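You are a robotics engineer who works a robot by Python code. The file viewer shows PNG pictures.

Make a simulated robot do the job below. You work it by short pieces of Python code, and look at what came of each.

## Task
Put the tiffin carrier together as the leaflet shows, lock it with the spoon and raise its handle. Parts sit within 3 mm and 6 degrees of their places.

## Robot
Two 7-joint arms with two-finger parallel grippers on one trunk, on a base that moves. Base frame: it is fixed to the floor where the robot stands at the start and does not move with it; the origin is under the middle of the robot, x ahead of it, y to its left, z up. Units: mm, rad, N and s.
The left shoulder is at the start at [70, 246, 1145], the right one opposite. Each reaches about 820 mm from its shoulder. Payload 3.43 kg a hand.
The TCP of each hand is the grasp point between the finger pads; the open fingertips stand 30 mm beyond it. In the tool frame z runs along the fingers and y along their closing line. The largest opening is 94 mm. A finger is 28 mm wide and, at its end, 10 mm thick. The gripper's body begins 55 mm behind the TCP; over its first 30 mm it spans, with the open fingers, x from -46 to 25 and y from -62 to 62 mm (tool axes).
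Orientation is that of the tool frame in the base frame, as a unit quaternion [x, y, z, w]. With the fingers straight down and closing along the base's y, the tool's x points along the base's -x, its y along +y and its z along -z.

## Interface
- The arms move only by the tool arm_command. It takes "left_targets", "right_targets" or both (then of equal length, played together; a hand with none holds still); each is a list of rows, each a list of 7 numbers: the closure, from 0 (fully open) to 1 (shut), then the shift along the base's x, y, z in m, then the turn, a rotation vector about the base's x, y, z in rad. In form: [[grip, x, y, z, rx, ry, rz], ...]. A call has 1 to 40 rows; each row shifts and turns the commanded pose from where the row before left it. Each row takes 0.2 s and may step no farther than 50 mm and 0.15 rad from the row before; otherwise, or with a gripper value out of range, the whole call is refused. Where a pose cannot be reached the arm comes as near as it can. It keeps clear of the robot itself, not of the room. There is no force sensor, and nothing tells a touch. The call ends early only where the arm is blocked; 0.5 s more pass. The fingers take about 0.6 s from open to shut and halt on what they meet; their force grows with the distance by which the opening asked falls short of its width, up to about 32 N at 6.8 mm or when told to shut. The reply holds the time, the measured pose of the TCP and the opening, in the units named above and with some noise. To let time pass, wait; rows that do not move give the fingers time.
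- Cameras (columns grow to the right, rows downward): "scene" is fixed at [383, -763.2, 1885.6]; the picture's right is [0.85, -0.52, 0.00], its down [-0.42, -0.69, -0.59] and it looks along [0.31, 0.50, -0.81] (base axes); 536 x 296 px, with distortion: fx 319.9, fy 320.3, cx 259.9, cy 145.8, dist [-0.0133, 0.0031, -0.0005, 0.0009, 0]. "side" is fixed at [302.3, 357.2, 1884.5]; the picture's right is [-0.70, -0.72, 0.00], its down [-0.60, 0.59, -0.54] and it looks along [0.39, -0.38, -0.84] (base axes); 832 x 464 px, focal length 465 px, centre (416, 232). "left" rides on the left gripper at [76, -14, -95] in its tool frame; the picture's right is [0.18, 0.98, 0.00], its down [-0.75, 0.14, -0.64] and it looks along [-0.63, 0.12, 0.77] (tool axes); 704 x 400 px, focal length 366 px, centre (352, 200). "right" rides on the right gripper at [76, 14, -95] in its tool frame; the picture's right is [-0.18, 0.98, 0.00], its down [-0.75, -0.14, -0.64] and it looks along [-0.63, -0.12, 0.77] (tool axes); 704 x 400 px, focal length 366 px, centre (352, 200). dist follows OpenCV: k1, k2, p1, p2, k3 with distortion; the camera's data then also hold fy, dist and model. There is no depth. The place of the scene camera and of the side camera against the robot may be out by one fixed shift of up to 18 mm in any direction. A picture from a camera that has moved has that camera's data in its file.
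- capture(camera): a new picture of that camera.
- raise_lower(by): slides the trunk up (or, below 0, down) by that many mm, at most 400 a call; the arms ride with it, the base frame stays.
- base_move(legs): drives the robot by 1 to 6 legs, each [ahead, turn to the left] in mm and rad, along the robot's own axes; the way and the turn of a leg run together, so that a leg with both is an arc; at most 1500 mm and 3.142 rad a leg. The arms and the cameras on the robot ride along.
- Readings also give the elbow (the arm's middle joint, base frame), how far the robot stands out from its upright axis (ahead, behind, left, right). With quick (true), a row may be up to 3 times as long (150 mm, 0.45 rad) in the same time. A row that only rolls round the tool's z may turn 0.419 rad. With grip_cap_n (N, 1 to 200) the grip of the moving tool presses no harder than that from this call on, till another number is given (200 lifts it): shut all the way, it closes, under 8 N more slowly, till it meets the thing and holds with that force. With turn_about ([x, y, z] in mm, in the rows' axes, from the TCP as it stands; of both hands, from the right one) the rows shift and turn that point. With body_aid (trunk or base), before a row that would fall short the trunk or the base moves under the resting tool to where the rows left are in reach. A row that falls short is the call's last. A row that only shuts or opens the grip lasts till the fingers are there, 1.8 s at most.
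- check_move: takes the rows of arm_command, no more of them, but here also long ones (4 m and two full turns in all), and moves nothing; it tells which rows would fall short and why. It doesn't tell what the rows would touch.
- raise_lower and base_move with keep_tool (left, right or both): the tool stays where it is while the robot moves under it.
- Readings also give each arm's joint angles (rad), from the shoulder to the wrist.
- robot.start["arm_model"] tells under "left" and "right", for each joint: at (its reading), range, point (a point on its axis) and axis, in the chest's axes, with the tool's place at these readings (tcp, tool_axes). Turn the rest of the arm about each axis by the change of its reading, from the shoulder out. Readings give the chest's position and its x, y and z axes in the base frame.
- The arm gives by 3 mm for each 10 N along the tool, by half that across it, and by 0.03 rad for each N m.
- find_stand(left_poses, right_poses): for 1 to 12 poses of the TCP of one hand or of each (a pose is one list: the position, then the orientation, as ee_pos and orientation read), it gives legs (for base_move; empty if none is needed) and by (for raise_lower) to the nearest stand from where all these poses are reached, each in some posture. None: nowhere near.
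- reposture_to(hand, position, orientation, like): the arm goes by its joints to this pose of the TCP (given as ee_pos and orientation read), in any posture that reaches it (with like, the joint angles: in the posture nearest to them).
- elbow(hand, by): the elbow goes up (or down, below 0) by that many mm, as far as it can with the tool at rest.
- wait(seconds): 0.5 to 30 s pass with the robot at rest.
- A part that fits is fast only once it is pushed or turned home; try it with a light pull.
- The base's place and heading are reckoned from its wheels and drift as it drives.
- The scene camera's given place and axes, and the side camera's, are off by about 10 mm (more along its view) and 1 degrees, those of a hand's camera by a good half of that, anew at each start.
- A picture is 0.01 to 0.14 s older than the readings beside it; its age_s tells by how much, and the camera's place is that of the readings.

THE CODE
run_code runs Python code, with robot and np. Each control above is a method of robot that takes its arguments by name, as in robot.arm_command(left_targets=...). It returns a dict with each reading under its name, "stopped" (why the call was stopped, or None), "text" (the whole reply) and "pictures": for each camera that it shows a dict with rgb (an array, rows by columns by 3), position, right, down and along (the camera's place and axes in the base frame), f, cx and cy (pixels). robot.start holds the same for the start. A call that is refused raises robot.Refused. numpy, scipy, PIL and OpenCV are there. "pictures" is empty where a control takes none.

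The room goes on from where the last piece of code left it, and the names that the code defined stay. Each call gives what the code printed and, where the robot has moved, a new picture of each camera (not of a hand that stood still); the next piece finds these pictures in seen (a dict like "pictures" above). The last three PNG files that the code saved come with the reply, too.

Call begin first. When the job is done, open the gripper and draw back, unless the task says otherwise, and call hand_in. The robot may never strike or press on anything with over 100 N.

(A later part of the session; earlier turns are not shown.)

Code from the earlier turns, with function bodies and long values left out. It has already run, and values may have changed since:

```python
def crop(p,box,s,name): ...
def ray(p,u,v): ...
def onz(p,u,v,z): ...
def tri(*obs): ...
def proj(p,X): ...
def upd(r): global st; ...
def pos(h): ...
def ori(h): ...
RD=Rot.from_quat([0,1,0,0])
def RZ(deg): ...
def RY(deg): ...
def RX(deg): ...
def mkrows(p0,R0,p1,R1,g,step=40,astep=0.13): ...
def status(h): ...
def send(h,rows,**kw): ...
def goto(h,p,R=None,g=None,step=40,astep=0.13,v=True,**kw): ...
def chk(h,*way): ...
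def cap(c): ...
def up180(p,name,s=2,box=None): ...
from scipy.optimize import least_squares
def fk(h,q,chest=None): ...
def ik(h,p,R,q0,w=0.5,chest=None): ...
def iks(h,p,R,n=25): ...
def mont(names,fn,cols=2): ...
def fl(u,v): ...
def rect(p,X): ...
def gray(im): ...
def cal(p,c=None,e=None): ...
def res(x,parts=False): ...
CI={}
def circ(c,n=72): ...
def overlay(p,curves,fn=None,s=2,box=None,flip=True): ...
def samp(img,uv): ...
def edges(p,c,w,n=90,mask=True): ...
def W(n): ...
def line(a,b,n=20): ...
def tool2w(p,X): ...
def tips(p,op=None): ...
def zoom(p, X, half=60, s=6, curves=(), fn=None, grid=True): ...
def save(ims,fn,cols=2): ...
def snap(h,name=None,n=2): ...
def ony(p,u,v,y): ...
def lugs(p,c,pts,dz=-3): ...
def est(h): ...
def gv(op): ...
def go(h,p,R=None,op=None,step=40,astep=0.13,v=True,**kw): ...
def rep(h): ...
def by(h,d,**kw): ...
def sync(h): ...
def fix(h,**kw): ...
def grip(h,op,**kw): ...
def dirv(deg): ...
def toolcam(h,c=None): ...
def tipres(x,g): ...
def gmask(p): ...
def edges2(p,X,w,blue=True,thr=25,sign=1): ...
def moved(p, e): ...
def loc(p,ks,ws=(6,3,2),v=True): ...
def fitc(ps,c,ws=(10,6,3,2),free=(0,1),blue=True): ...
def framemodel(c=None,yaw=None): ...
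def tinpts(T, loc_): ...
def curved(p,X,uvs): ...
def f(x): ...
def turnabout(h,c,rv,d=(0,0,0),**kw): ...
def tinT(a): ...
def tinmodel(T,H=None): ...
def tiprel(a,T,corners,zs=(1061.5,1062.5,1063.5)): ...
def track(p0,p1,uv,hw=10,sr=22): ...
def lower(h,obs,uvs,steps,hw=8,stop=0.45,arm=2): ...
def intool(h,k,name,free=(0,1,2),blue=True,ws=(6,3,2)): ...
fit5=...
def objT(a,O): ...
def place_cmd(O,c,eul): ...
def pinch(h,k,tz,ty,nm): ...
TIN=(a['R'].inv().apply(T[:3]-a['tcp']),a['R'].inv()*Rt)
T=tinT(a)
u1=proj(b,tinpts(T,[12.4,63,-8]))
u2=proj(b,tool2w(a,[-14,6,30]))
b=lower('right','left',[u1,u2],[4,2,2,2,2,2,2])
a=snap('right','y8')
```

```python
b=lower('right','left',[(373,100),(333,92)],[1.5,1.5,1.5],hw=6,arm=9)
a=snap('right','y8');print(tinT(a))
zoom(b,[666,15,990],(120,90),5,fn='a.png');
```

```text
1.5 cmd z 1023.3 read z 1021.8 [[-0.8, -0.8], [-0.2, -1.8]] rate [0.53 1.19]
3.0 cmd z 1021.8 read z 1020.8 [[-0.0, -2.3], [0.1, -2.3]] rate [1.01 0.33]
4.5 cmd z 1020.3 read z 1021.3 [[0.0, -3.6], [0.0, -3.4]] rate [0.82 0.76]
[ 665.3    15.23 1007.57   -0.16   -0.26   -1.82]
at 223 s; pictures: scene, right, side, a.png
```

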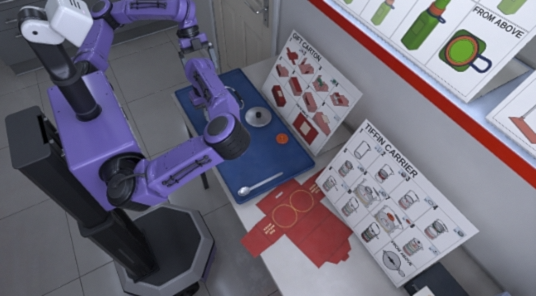

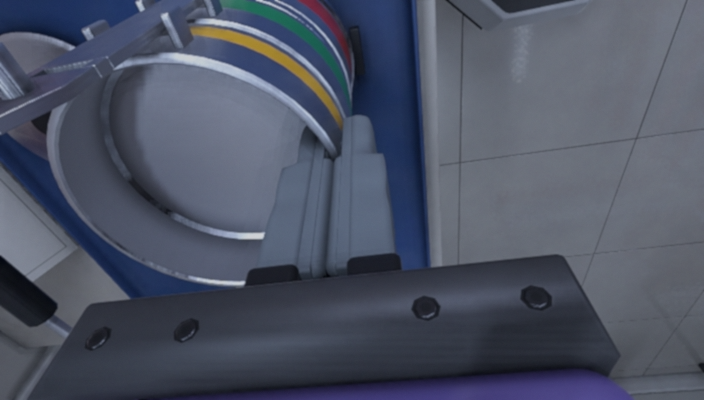

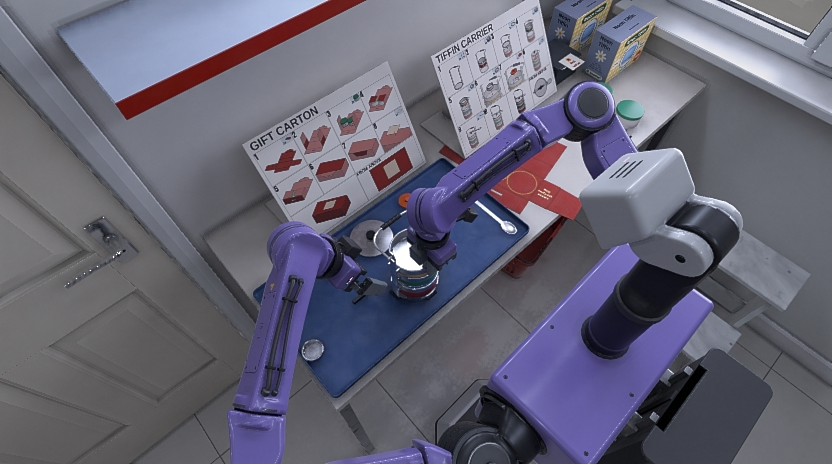

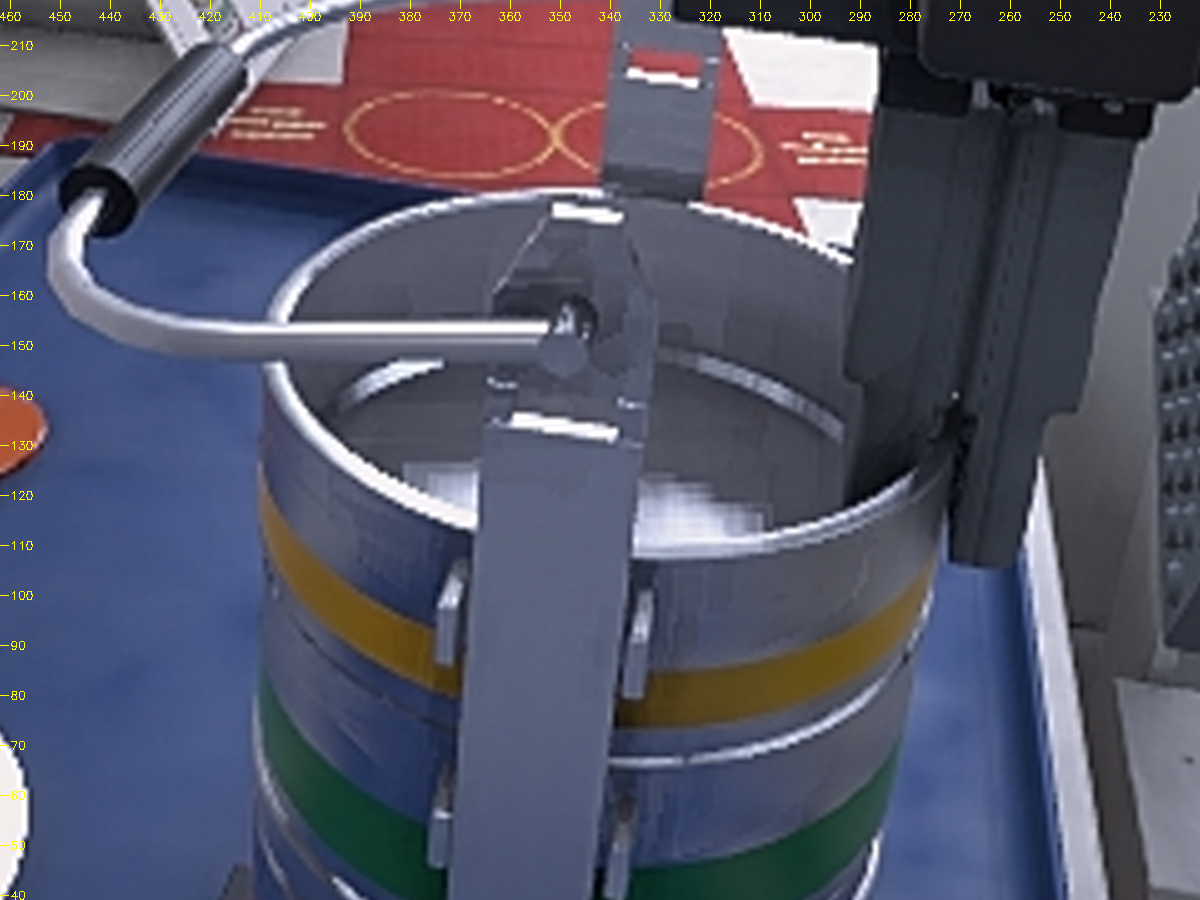

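```python
by('right',[0,0,1],v=False)
grip('right',18)
by('right',[0,0,50],step=15,v=False)
by('right',[0,0,55],step=30,v=False)
b=loc(snap('left','k3l'),['lid','cap'])
go('right',[620,-120,1140],op=94,v=False);sync('right')
go('right',[665,-130,1100],RZ(88)*RY(-22)*RD)
upd(robot.wait(seconds=.5))
b2=loc(snap('right','k3r'),['base','lid'])
c=fitc([b,b2],[666.3,15.3,1008,55.1],ws=(3,2),free=(0,1,2),blue=False)
for p in (b,b2): fitc([p],c,ws=(2,),free=(0,1,2),blue=False)
save([zoom(b,[666,15,970],(90,100),4,[circ(c)]),zoom(b2,[666,15,970],(90,100),4,[circ(c)])],'a.png')
```

```text
right opening 18.7
loc [-0.09  0.74  0.16 -0.01 -0.03  0.01] tcp [ 664.88  162.45 1109.5 ] rot vs cmd [-0.04 -0.    0.32] {'lid': 103, 'cap': 72} rms 0.24
right est [ 665.59 -128.91 1098.28] err [ 0.59  1.09 -1.72] read err [ 1.5  0.4 -0.4] rot err [ 0.06  0.15 -0.01] open 93.7 q [2.007, 0.965, 1.452, 1.977, -0.567, -1.628, -0.037] t 230.0
loc [ 1.12 -0.39 -1.87 -0.06 -0.07  0.08] tcp [ 666.29 -128.99 1095.79] rot vs cmd [0.04 0.03 0.04] {'base': 45, 'lid': 112} rms 0.28
fit [ 665.47   14.35 1008.92   55.1 ] [108, 108] 0.64
fit [ 664.91   14.85 1009.34   55.1 ] [108] 0.49
fit [ 666.15   15.84 1007.92   55.1 ] [108] 0.31
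at 230 s; pictures: scene, right, side, a.png
```

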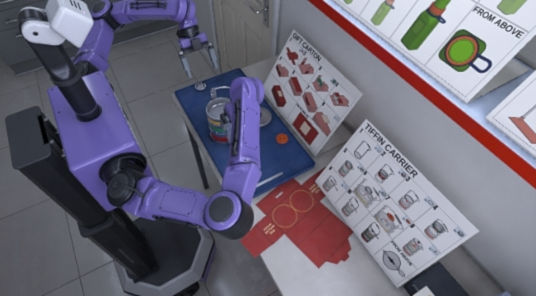

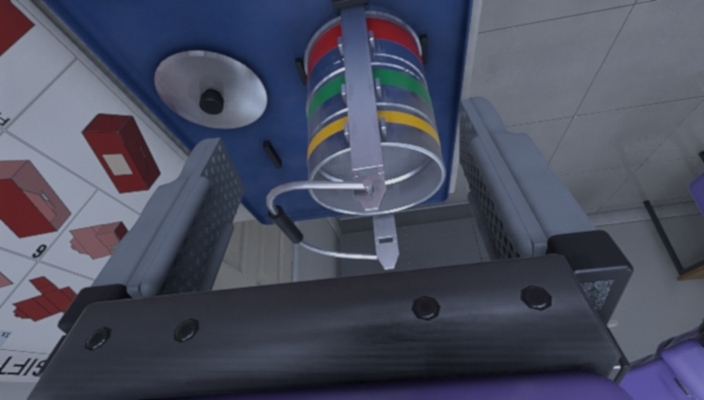

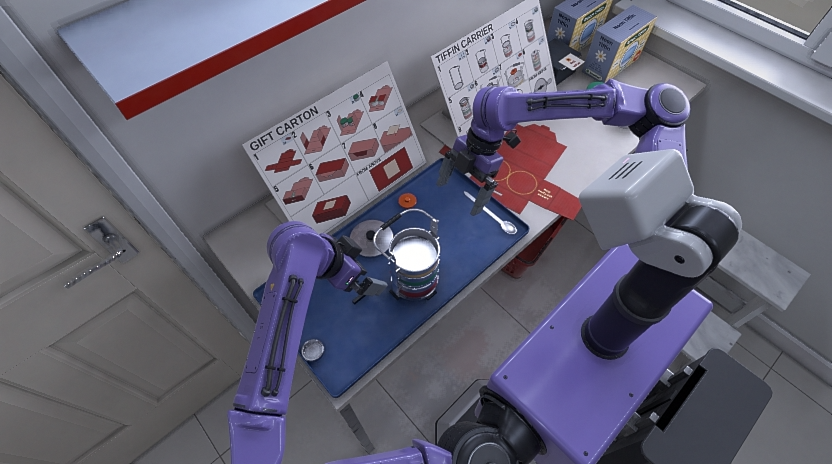

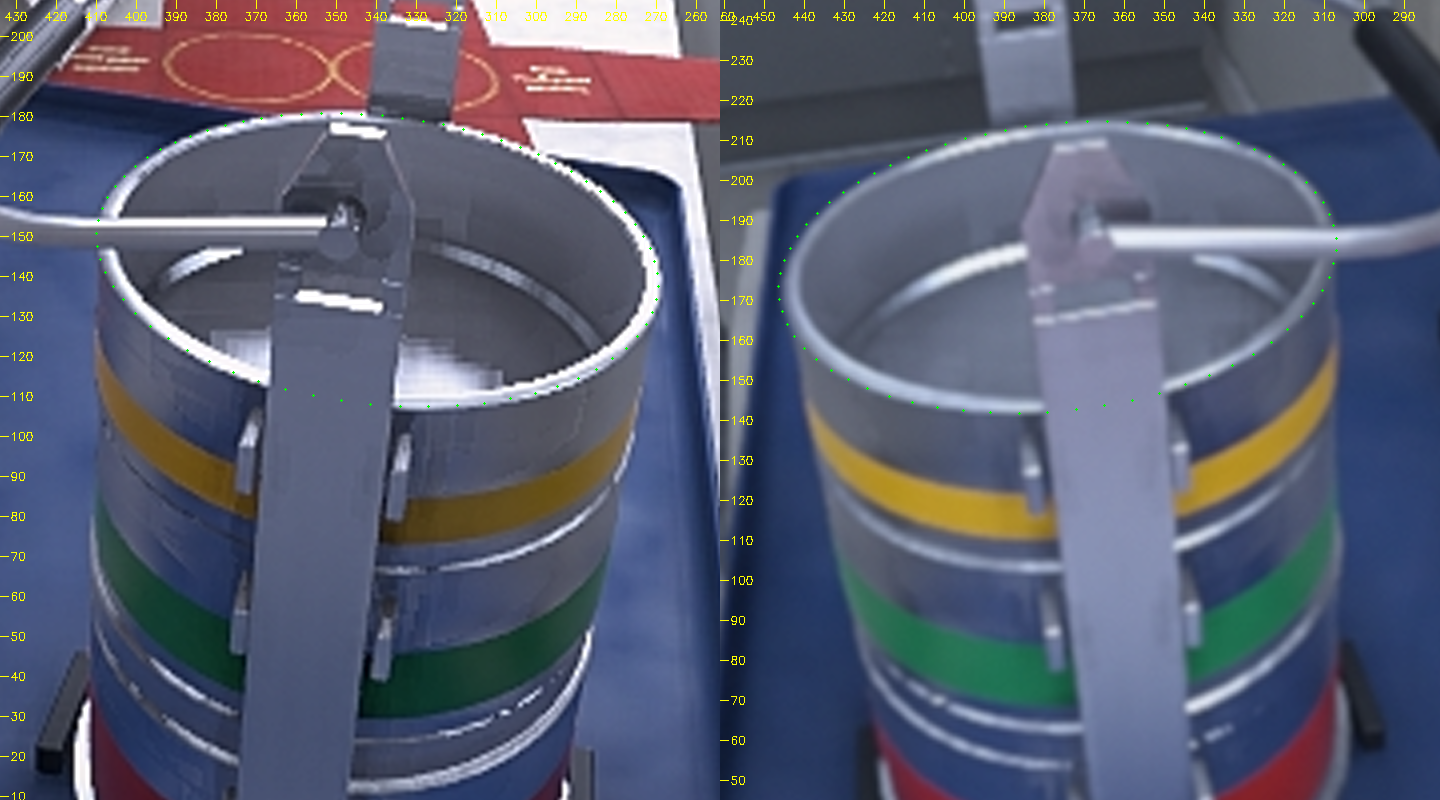

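```python
CI['yellow']=np.array([665.7,15,1008.7,55.1])
sync('left');Rl=RZ(-90)*RD
go('left',[692,302,1020],Rl,op=68,v=False)
go('left',[692,302,930],Rl)
a,c,ct=intool('left','cup','c1');intool('left','cup','c1',(0,1))
zoom(a,(352,130),(140,100),5,[circ(c,60)]+tips(a),fn='a.png');
```

```text
left est [691.26 303.12 930.8 ] err [-0.74  1.12  0.8 ] read err [-0.5 -0.1  2.7] rot err [-0.08  0.2   0.01] open 67.4 q [1.772, 1.182, 1.281, 1.936, -0.997, -1.742, -0.297] t 233.4
fit [691.16 301.11 875.23  23.99] [108] 0.33
cup in tool [-2.5   0.21 54.76] world offset [  0.    -2.54 -54.76]
fit [691.07 301.62 876.21  23.99] [108] 0.33
cup in tool [-1.99  0.11 53.79] world offset [ -0.09  -2.02 -53.79]
at 233 s; pictures: scene, left, side, a.png
```

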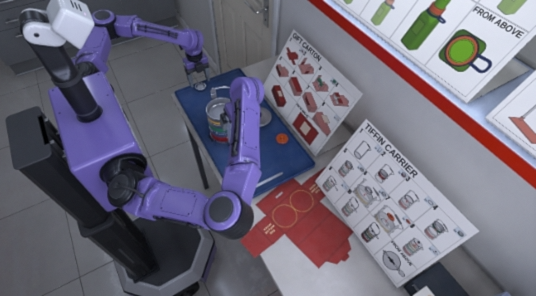

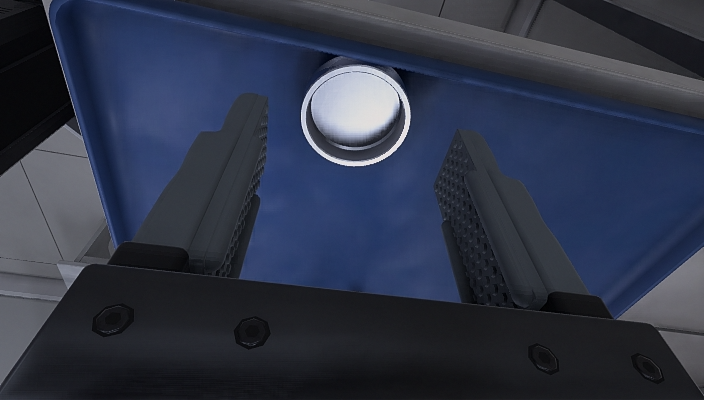

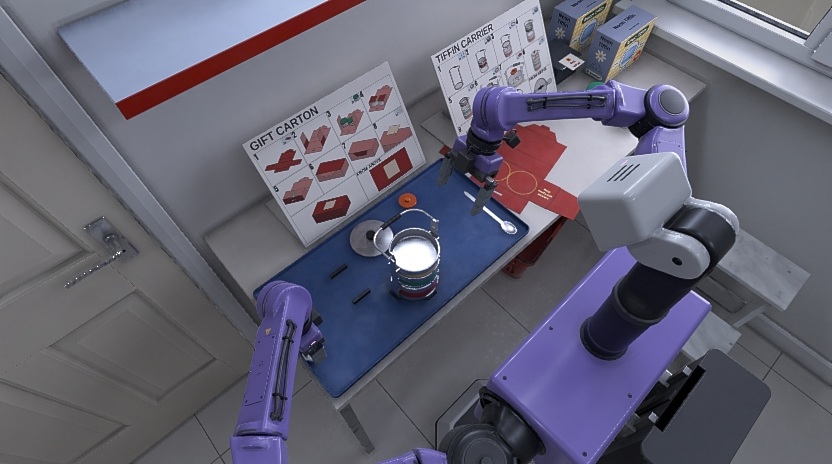

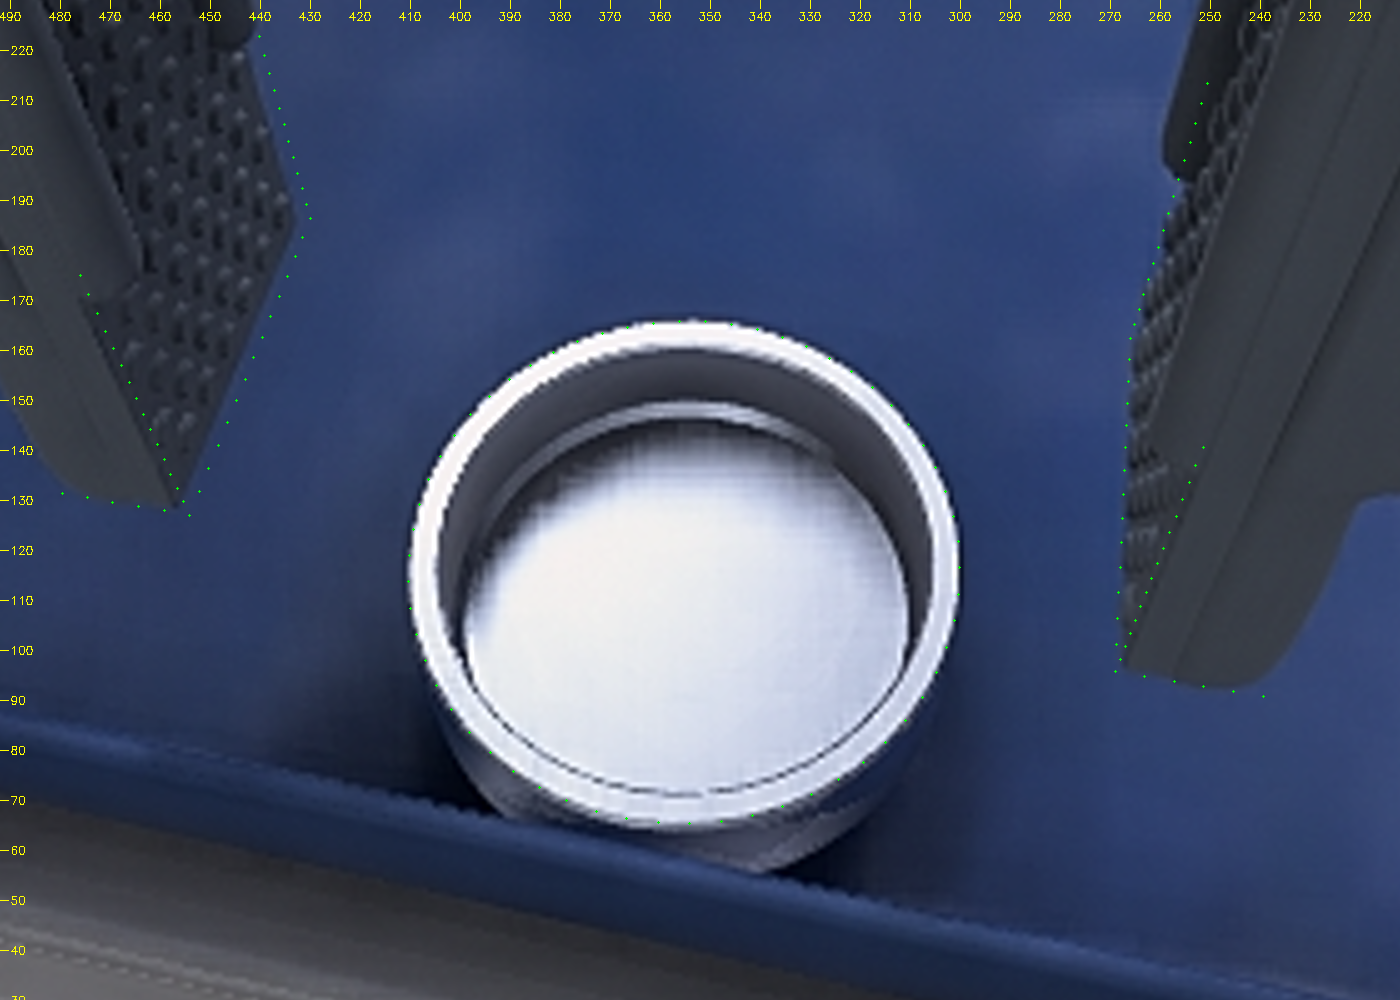

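```python
ct=pinch('left','cup',21,0,'c2')
if ct is not None:
    grip('left',0,grip_cap_n=16)
    upd(robot.wait(seconds=.5))
    by('left',[0,0,40],step=10)
    a=snap('left','c3')
    T=fit5(a,np.r_[tool2w(a,[ct[0],0,ct[2]]),0,0,0],r=24)
    c=fitc([a],np.r_[T[:3],24],ws=(3,2),free=(0,1,2));print(a['R'].inv().apply(c[:3]-a['tcp']))
    zoom(a,(352,150),(140,100),5,[circ(c,60)],fn='a.png')
```

```text
fit [691.16 301.11 875.25  23.99] [108] 0.32
cup in tool [-2.5   0.2  54.74] world offset [ -0.01  -2.54 -54.74]
left est [691.87 300.5  895.72] err [-0.33  1.   -0.54] read err [ 0.8  -0.8   1.24] rot err [-0.11  0.19  0.01] open 67.4 q [1.714, 1.162, 1.248, 1.922, -1.087, -1.642, -0.33] t 234.6
fit [691.31 300.72 874.77  23.99] [103] 0.54
cup in tool [-0.53 -0.01 20.18] world offset [ -0.08  -0.56 -20.18]
left opening 47.1
left est [692.28 299.54 935.68] err [ 0.08  0.04 -0.58] read err [ 0.1  -0.8   0.64] rot err [-0.1   0.13  0.03] open 47.1 q [1.806, 1.173, 1.253, 1.936, -0.981, -1.742, -0.291] t 238.4
fit5 [693.17 299.3  915.31  -1.06   0.89   0.  ] 53 0.2 in tool [-0.58  0.94 19.85]
fit [693.03 299.64 916.04  24.  ] [52] 0.28
[-0.23  0.8  19.12]
at 238 s; pictures: scene, left, side, a.png
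```

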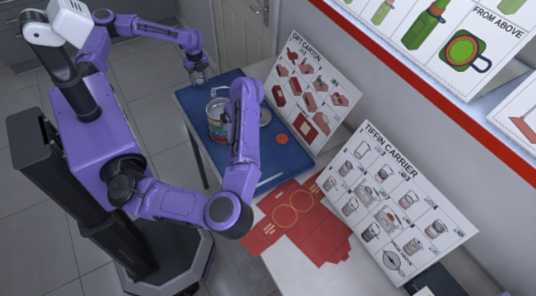

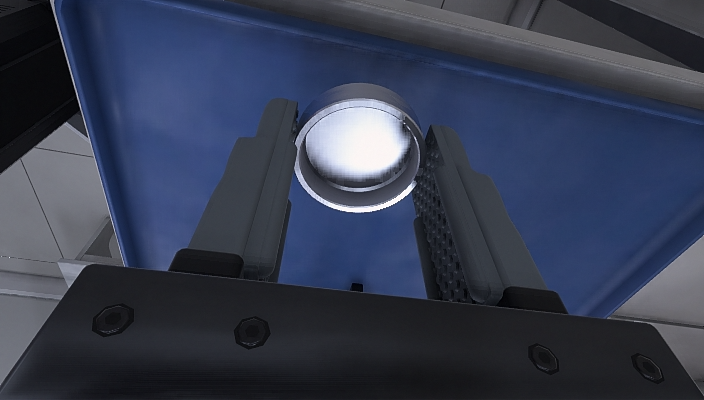

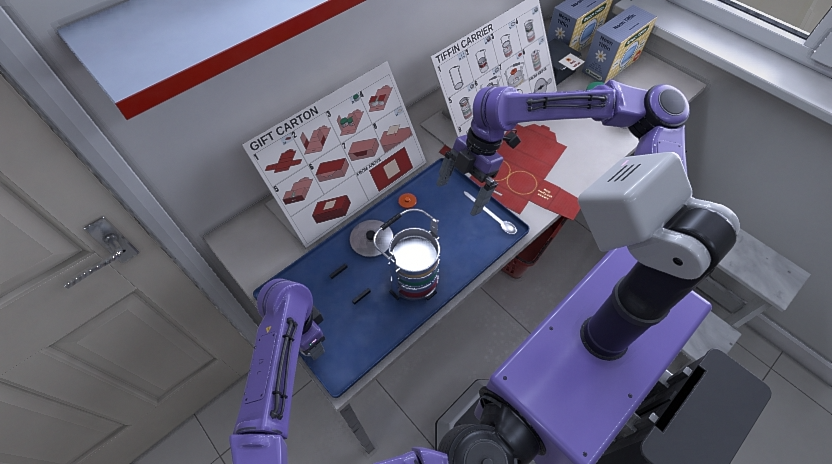

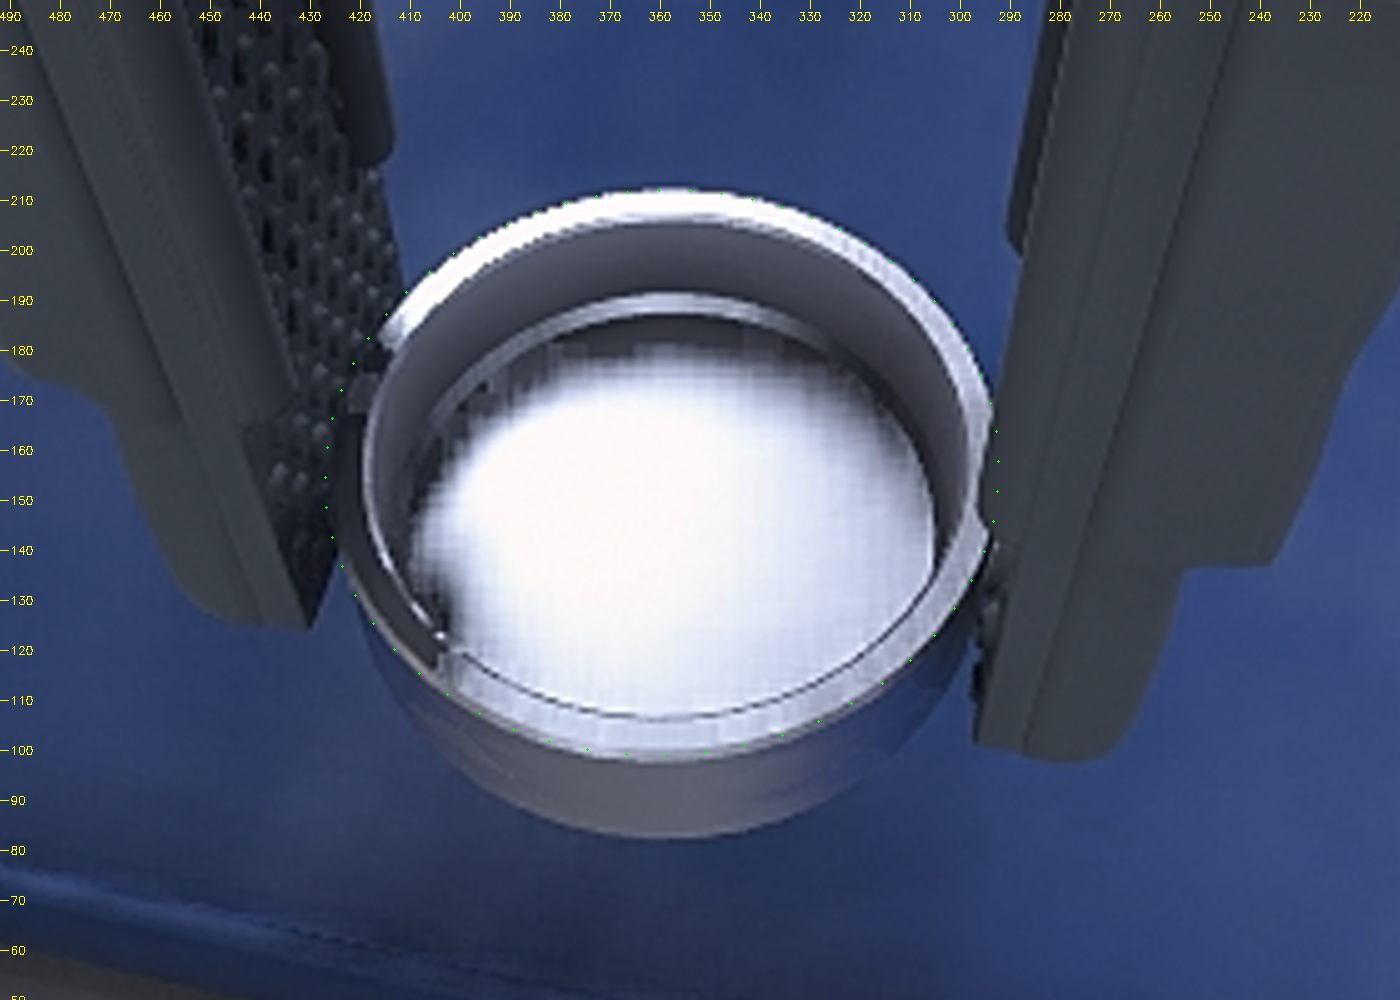

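```python
CUP=np.array([-0.3,0.8,19.5])
tc=toolcam('left');o,d=ray(tc,358.5,82.5);print('cup bottom in tool',o+d*(CUP[0]+24-o[0])/d[0])
tr=toolcam('right');Ty=np.r_[TIN[0],TIN[1].as_euler('xyz',degrees=True)]
for nm,Zp in {'inner':[(560,240),(650,240),(750,260),(850,305),(950,375),(1030,460),(1080,560),(1092,640),(1085,720),(1045,800)],'outer':[(560,217),(650,218),(750,236),(850,278),(950,345),(1040,435),(1100,550),(1115,620)]}.items():
    Zp=np.array(Zp,float);uv=np.c_[420-Zp[:,0]/3.5,300-Zp[:,1]/3.5]
    s=least_squares(lambda x:curved(tr,tinpts(Ty,circ([0,0,x[0],x[1]],720)),uv),[-30,50]);print(nm,s.x,s.fun)
by('left',[0,-20,190],step=35,v=False)
Rl=RZ(-91)*RD
go('left',np.r_[CI['yellow'][:2],1115]-np.r_[Rl.apply(CUP)[:2],0],Rl,step=35)
by('left',[0,0,-50],step=15)
a=snap('left','c4');c=fitc([a],CI['yellow'],ws=(5,3,2),free=(0,1,2),blue=False);print('cup - tin',tool2w(a,CUP)-c[:3])
c2=fitc([a],CI['yellow'],ws=(5,3,2),free=(0,1),blue=False);print('cup - tin',tool2w(a,CUP)-c2[:3])
zoom(a,(352,130),(175,130),4,[circ(c,120)],fn='a.png');
```

```text
cup bottom in tool [23.7  -4.1  31.23]
inner [-31.23  50.33] [-0.04 -0.15 -0.25  0.55  0.6  -0.37 -0.51  0.23 -0.19  0.22]
outer [-27.36  50.93] [-0.81 -0.38 -0.53  0.27  0.92  0.25  0.18 -0.12]
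left est [ 663.5    15.67 1115.79] err [-1.41  0.36  0.79] read err [-0.81 -0.91  1.6 ] rot err [ 0.07 -0.13  0.11] open 47.1 q [2.14, 0.361, 1.398, 1.653, -0.426, -1.915, 0.274] t 242.4
left est [ 663.89   16.21 1067.17] err [-1.01  0.9   2.17] read err [-1.01  0.09  1.7 ] rot err [ 0.05 -0.04  0.15] open 47.1 q [2.051, 0.38, 1.377, 1.723, -0.564, -1.819, 0.265] t 243.7
fit [ 664.42   14.23 1008.74   55.1 ] [54] 0.57
cup - tin [ 0.27  2.03 39.12]
fit [ 664.4   14.3 1008.7   55.1] [54] 0.56
cup - tin [ 0.29  1.96 39.17]
at 244 s; pictures: scene, left, side, a.png
```

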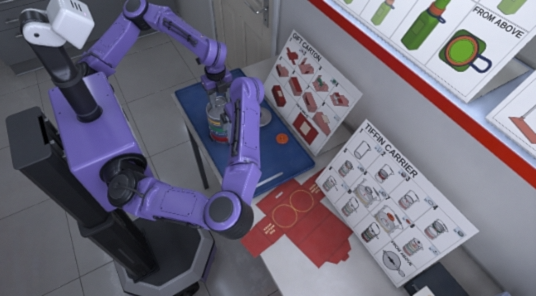

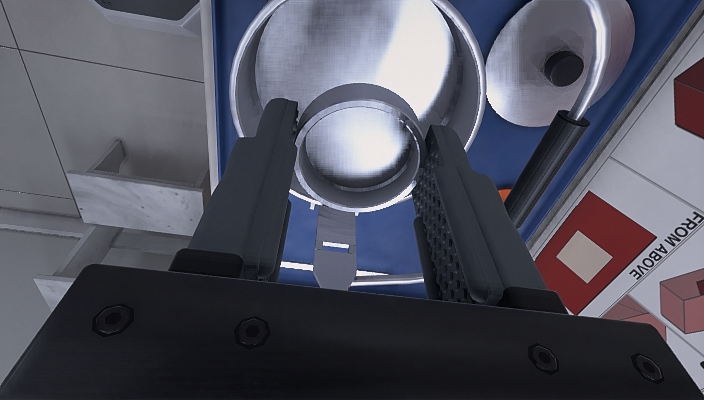

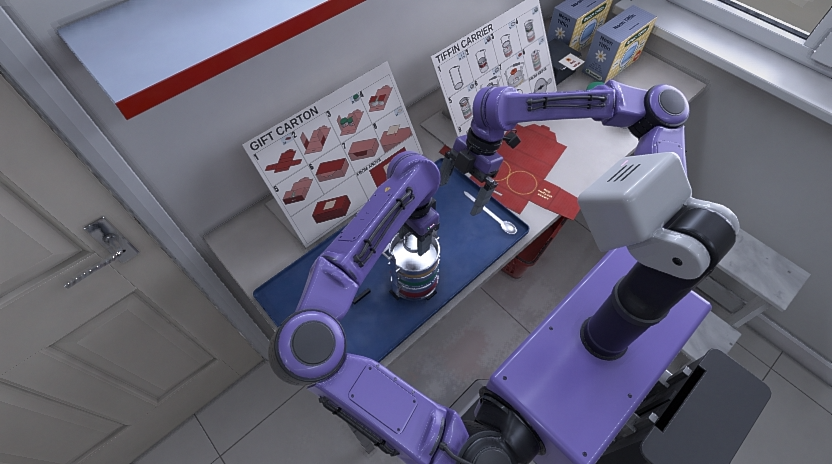

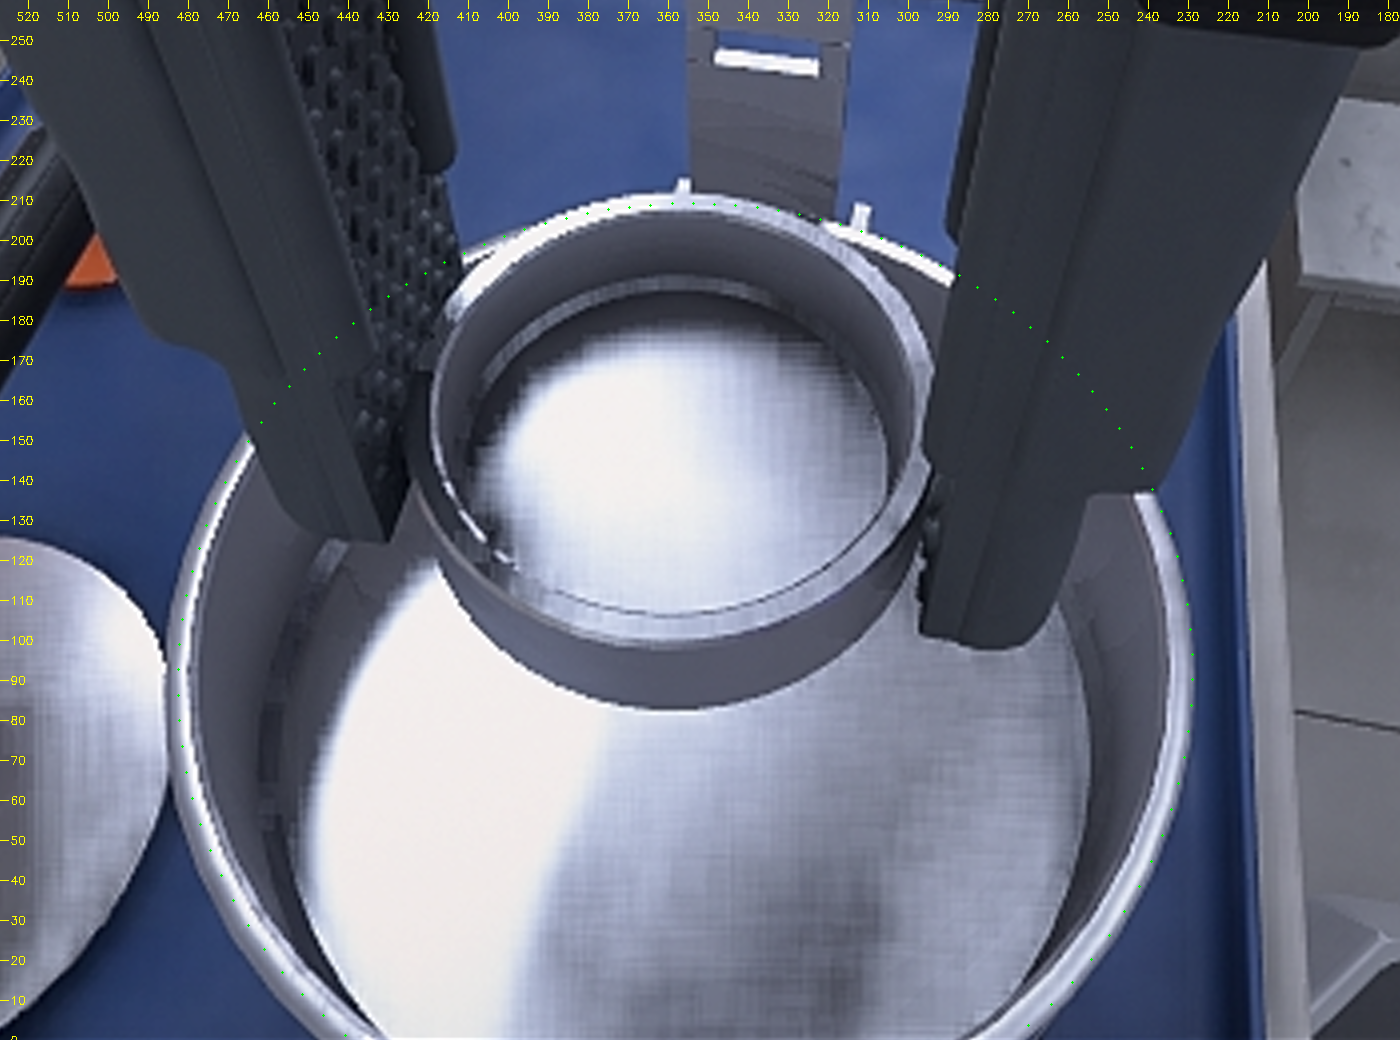

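```python
def cuprel(nm,O):
    a=snap('left',nm);c=fitc([a],CI['yellow'],ws=(6,3,2),free=(0,1,2),blue=False);d=tool2w(a,O)-c[:3];print('held - tin',d);return a,c,d
by('left',[-0.3,-2,-25],step=10,v=False)
a,c,d=cuprel('c5',CUP)
by('left',[-d[0],-d[1],-25],step=8)
a,c,d=cuprel('c6',CUP)
b=snap('right','c6r')
save([zoom(a,(352,130),(175,130),4,[circ(c,120)]),zoom(b,(370,190),(175,90),4)],'a.png',1)
```

```text
fit [ 664.99   13.66 1007.11   55.1 ] [51] 0.53
held - tin [-0.14  0.15 14.04]
left est [ 665.44   13.59 1016.04] err [0.7  0.43 1.04] read err [ 1.56 -0.76  1.5 ] rot err [ 0.06 -0.08  0.14] open 47.1 q [1.955, 0.379, 1.347, 1.759, -0.705, -1.726, 0.258] t 246.0
fit [ 665.05   14.34 1007.98   55.1 ] [47] 0.82
held - tin [  0.85  -0.52 -11.64]
at 246 s; pictures: scene, left, side, a.png
```

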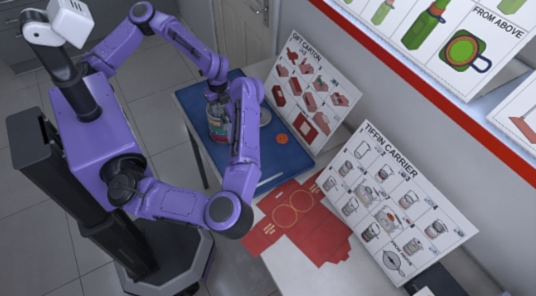

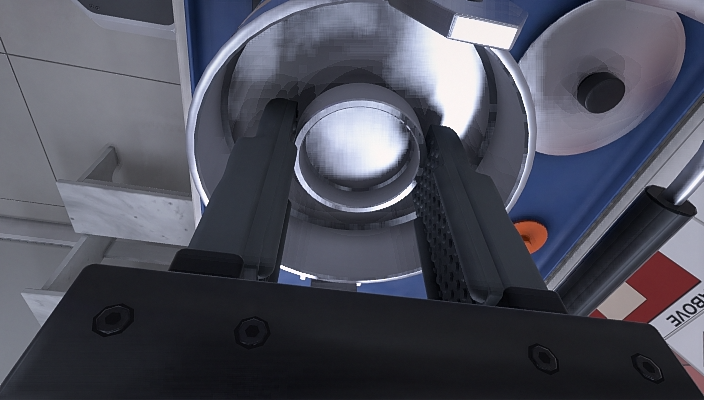

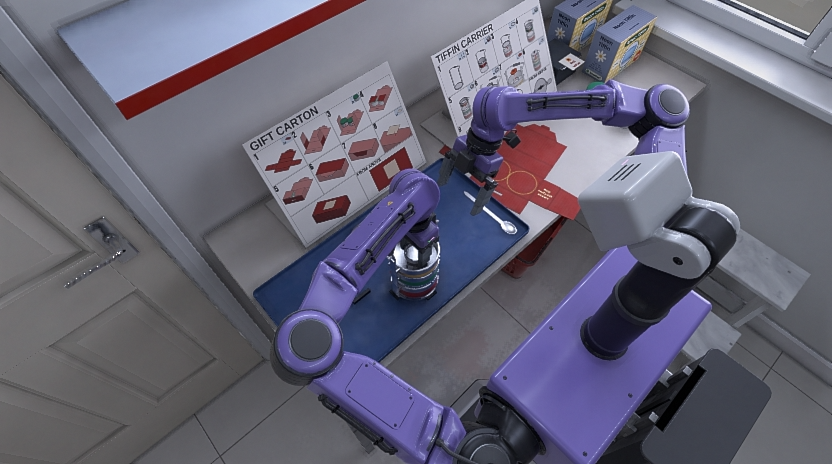

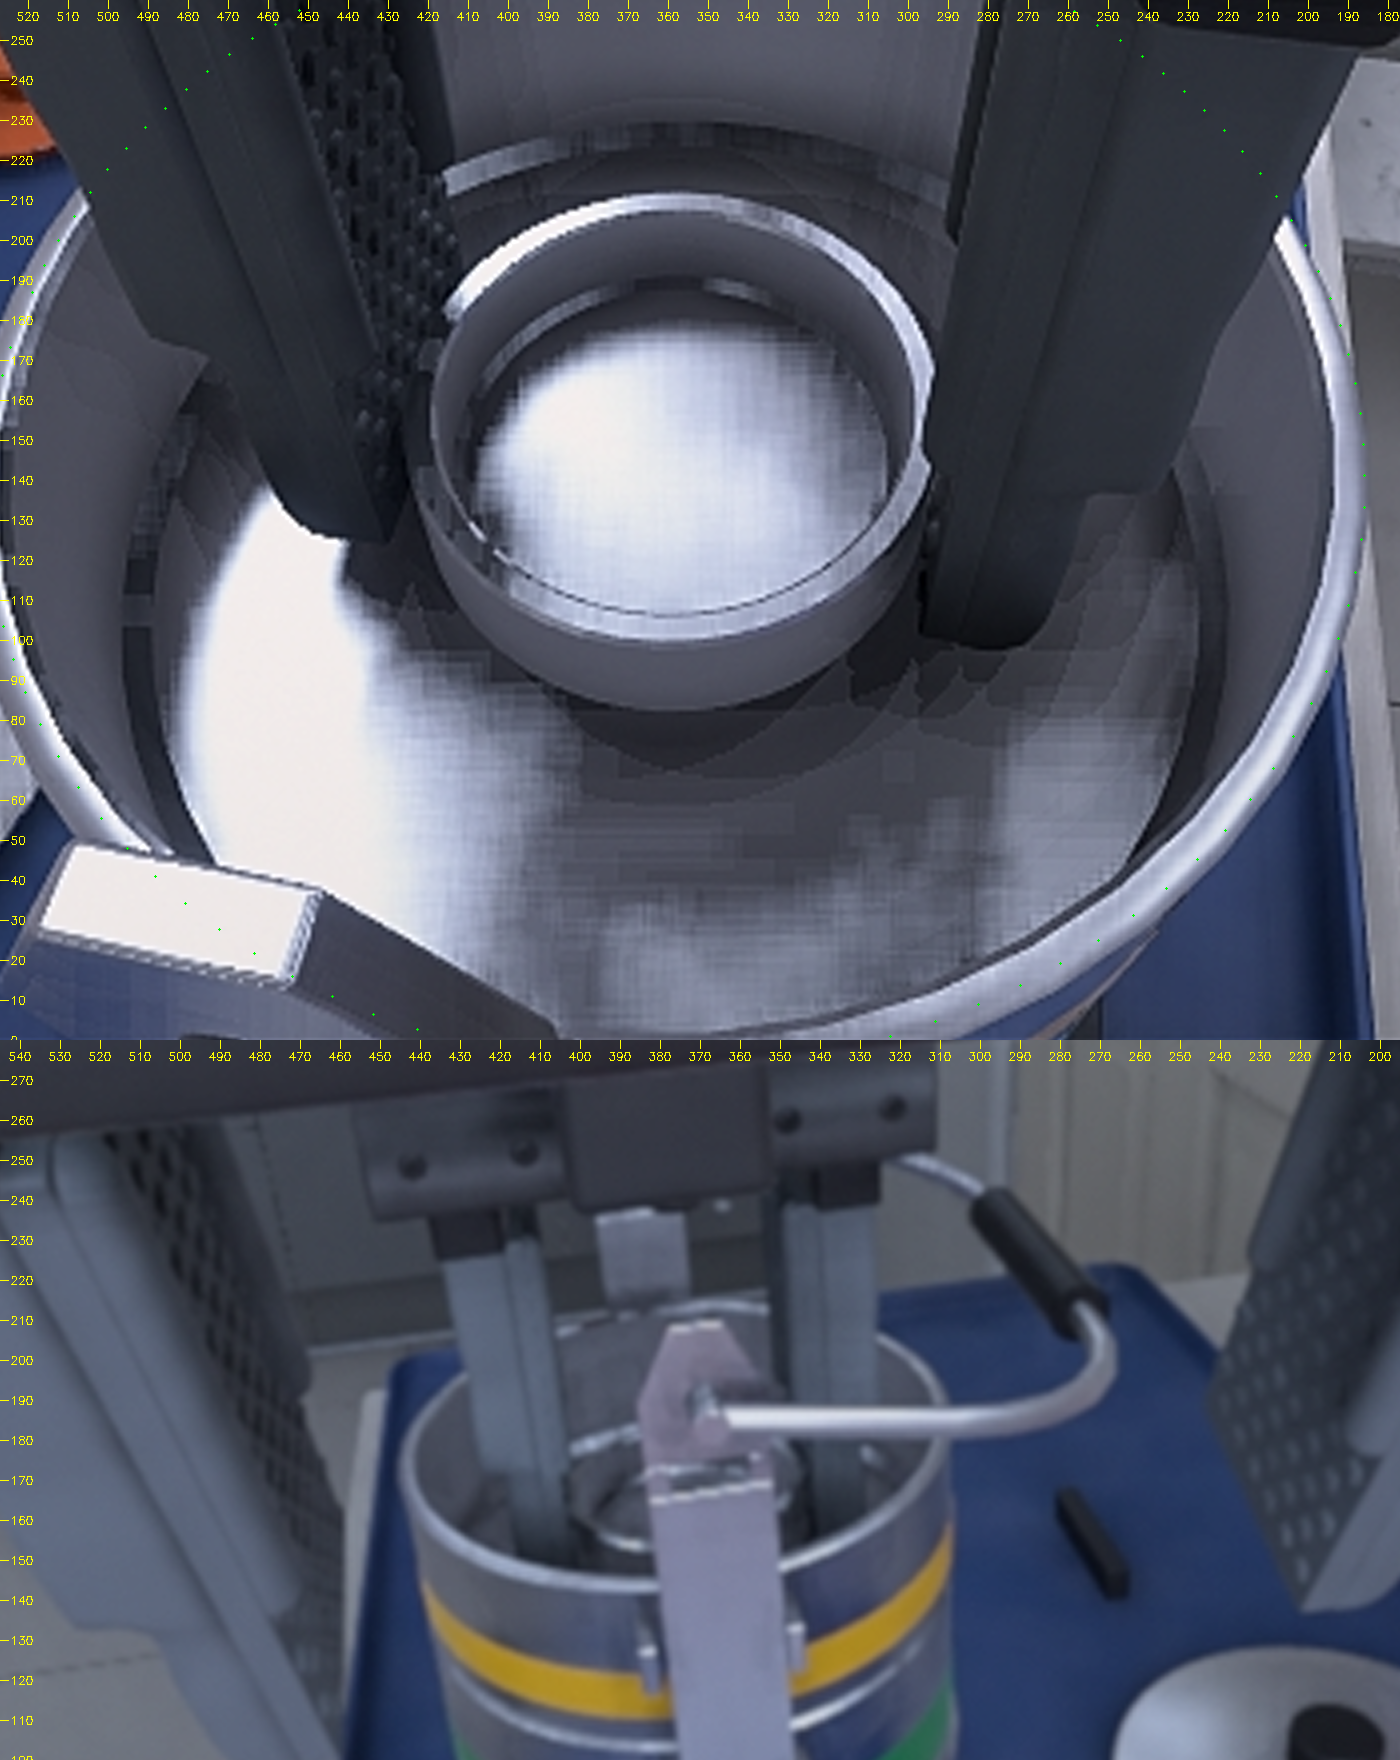

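```python
by('left',[-0.3,0.5,0],v=False)
b=lower('left','right',[(441,247),(347,259)],[3,2,1.5,1.5,1.5,1.5],hw=7)
a,c,d=cuprel('c7',CUP)
zoom(a,(352,130),(175,130),4,[circ(c,120),circ(np.r_[tool2w(a,CUP),24])],fn='a.png');
```

```text
3 cmd z 1012.0 read z 1012.7 [[-0.9, -4.5], [-0.4, -4.4]] rate [1.49 1.46]
5 cmd z 1010.0 read z 1013.7 [[-1.1, -5.0], [-0.0, -5.0]] rate [0.29 0.31]
6.5 cmd z 1008.5 read z 1013.6 [[-1.9, -5.3], [-0.6, -5.4]] rate [0.15 0.3 ]
contact
fit [ 665.52   15.37 1007.88   55.1 ] [31] 0.93
held - tin [ -0.31  -1.02 -16.78]
at 248 s; pictures: scene, left, side, a.png
```

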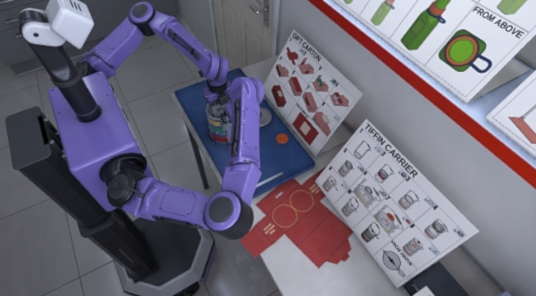

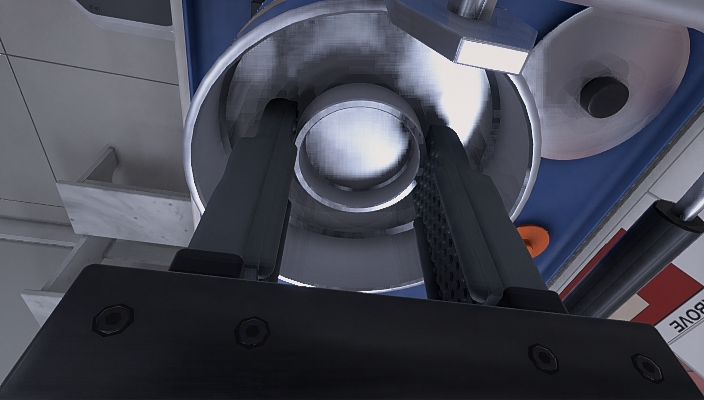

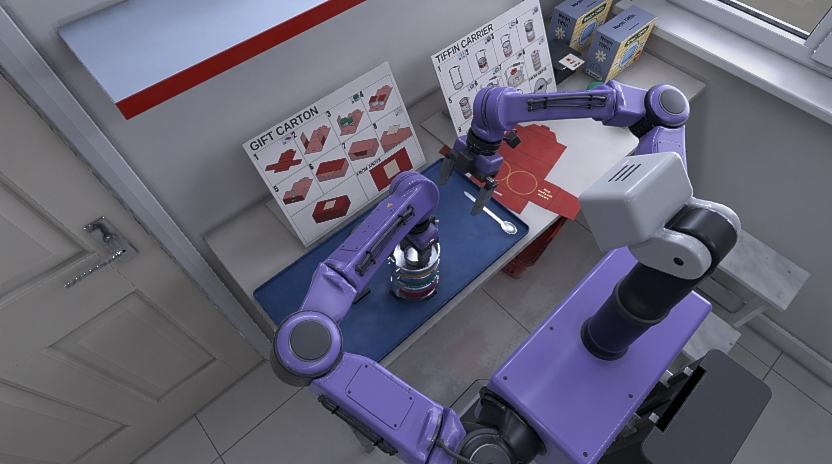

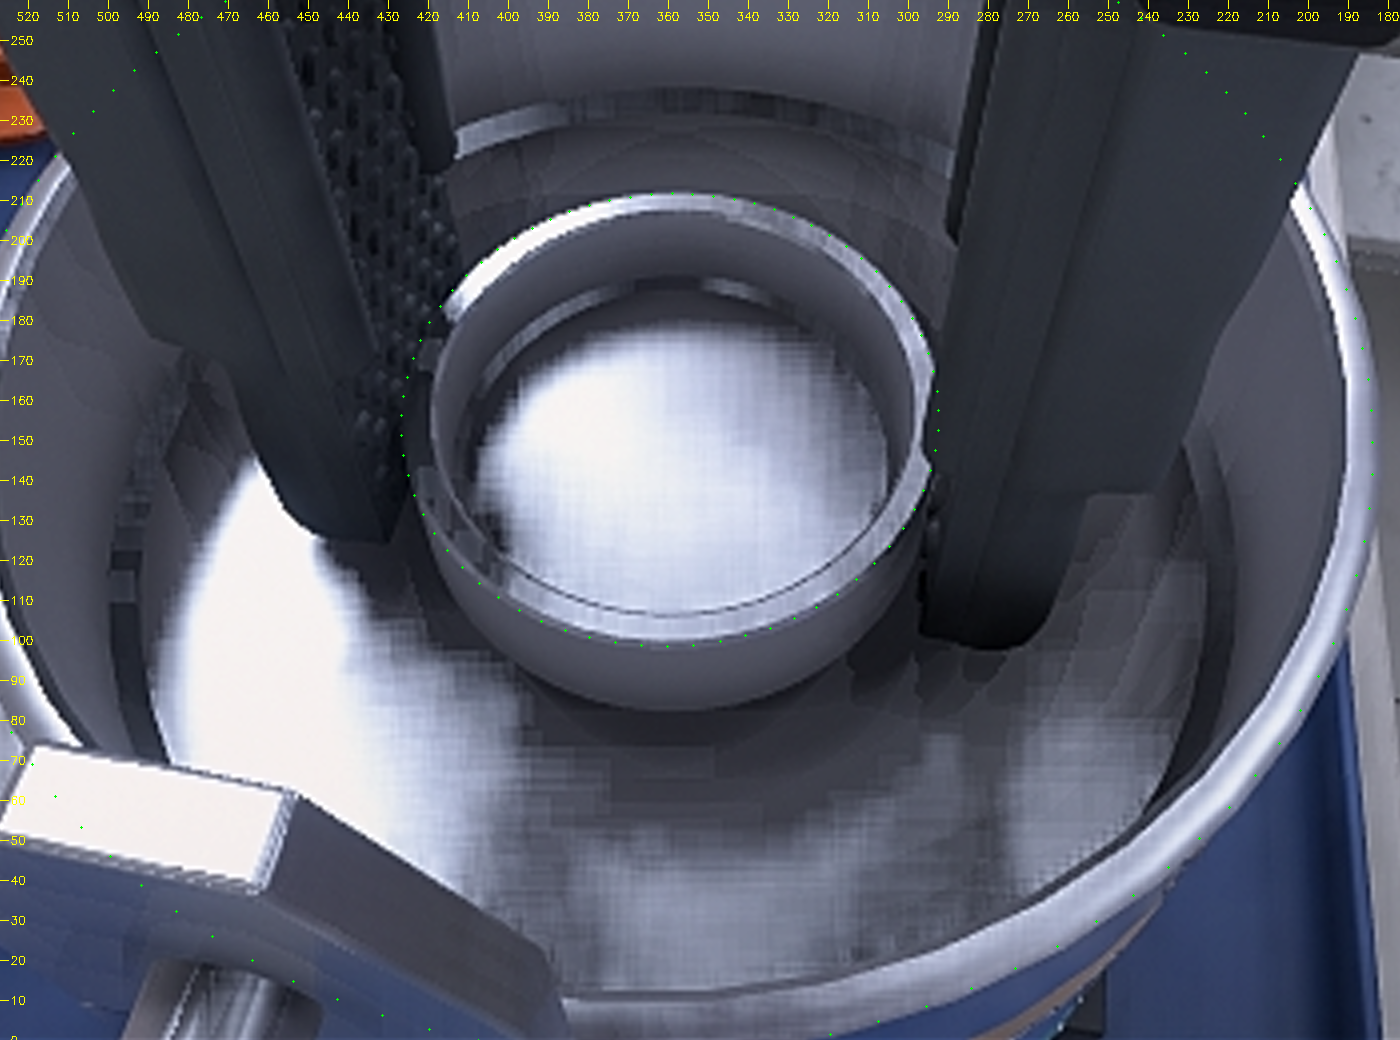

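```python
by('left',[0,0.4,2.5],v=False)
grip('left',54)
by('left',[0,0,50],step=10,v=False)
by('left',[0,20,40],step=20)
a=snap('left','c8');c=fitc([a],CI['yellow'],ws=(6,3,2),free=(0,1,2),blue=False)
zoom(a,(352,110),(140,110),5,[circ(c,120),circ(np.r_[c[:2],c[2]-16.5,24])],fn='a.png');
```

```text
left opening 54.3
left est [ 665.36   33.68 1101.  ] err [ 0.92 -0.38 -0.  ] read err [ 2.16 -0.26  2.1 ] rot err [ 0.05 -0.13  0.06] open 54.3 q [2.112, 0.429, 1.396, 1.716, -0.469, -1.901, 0.264] t 252.7
fit [ 665.16   13.27 1006.57   55.1 ] [70] 0.69
at 253 s; pictures: scene, left, side, a.png
```

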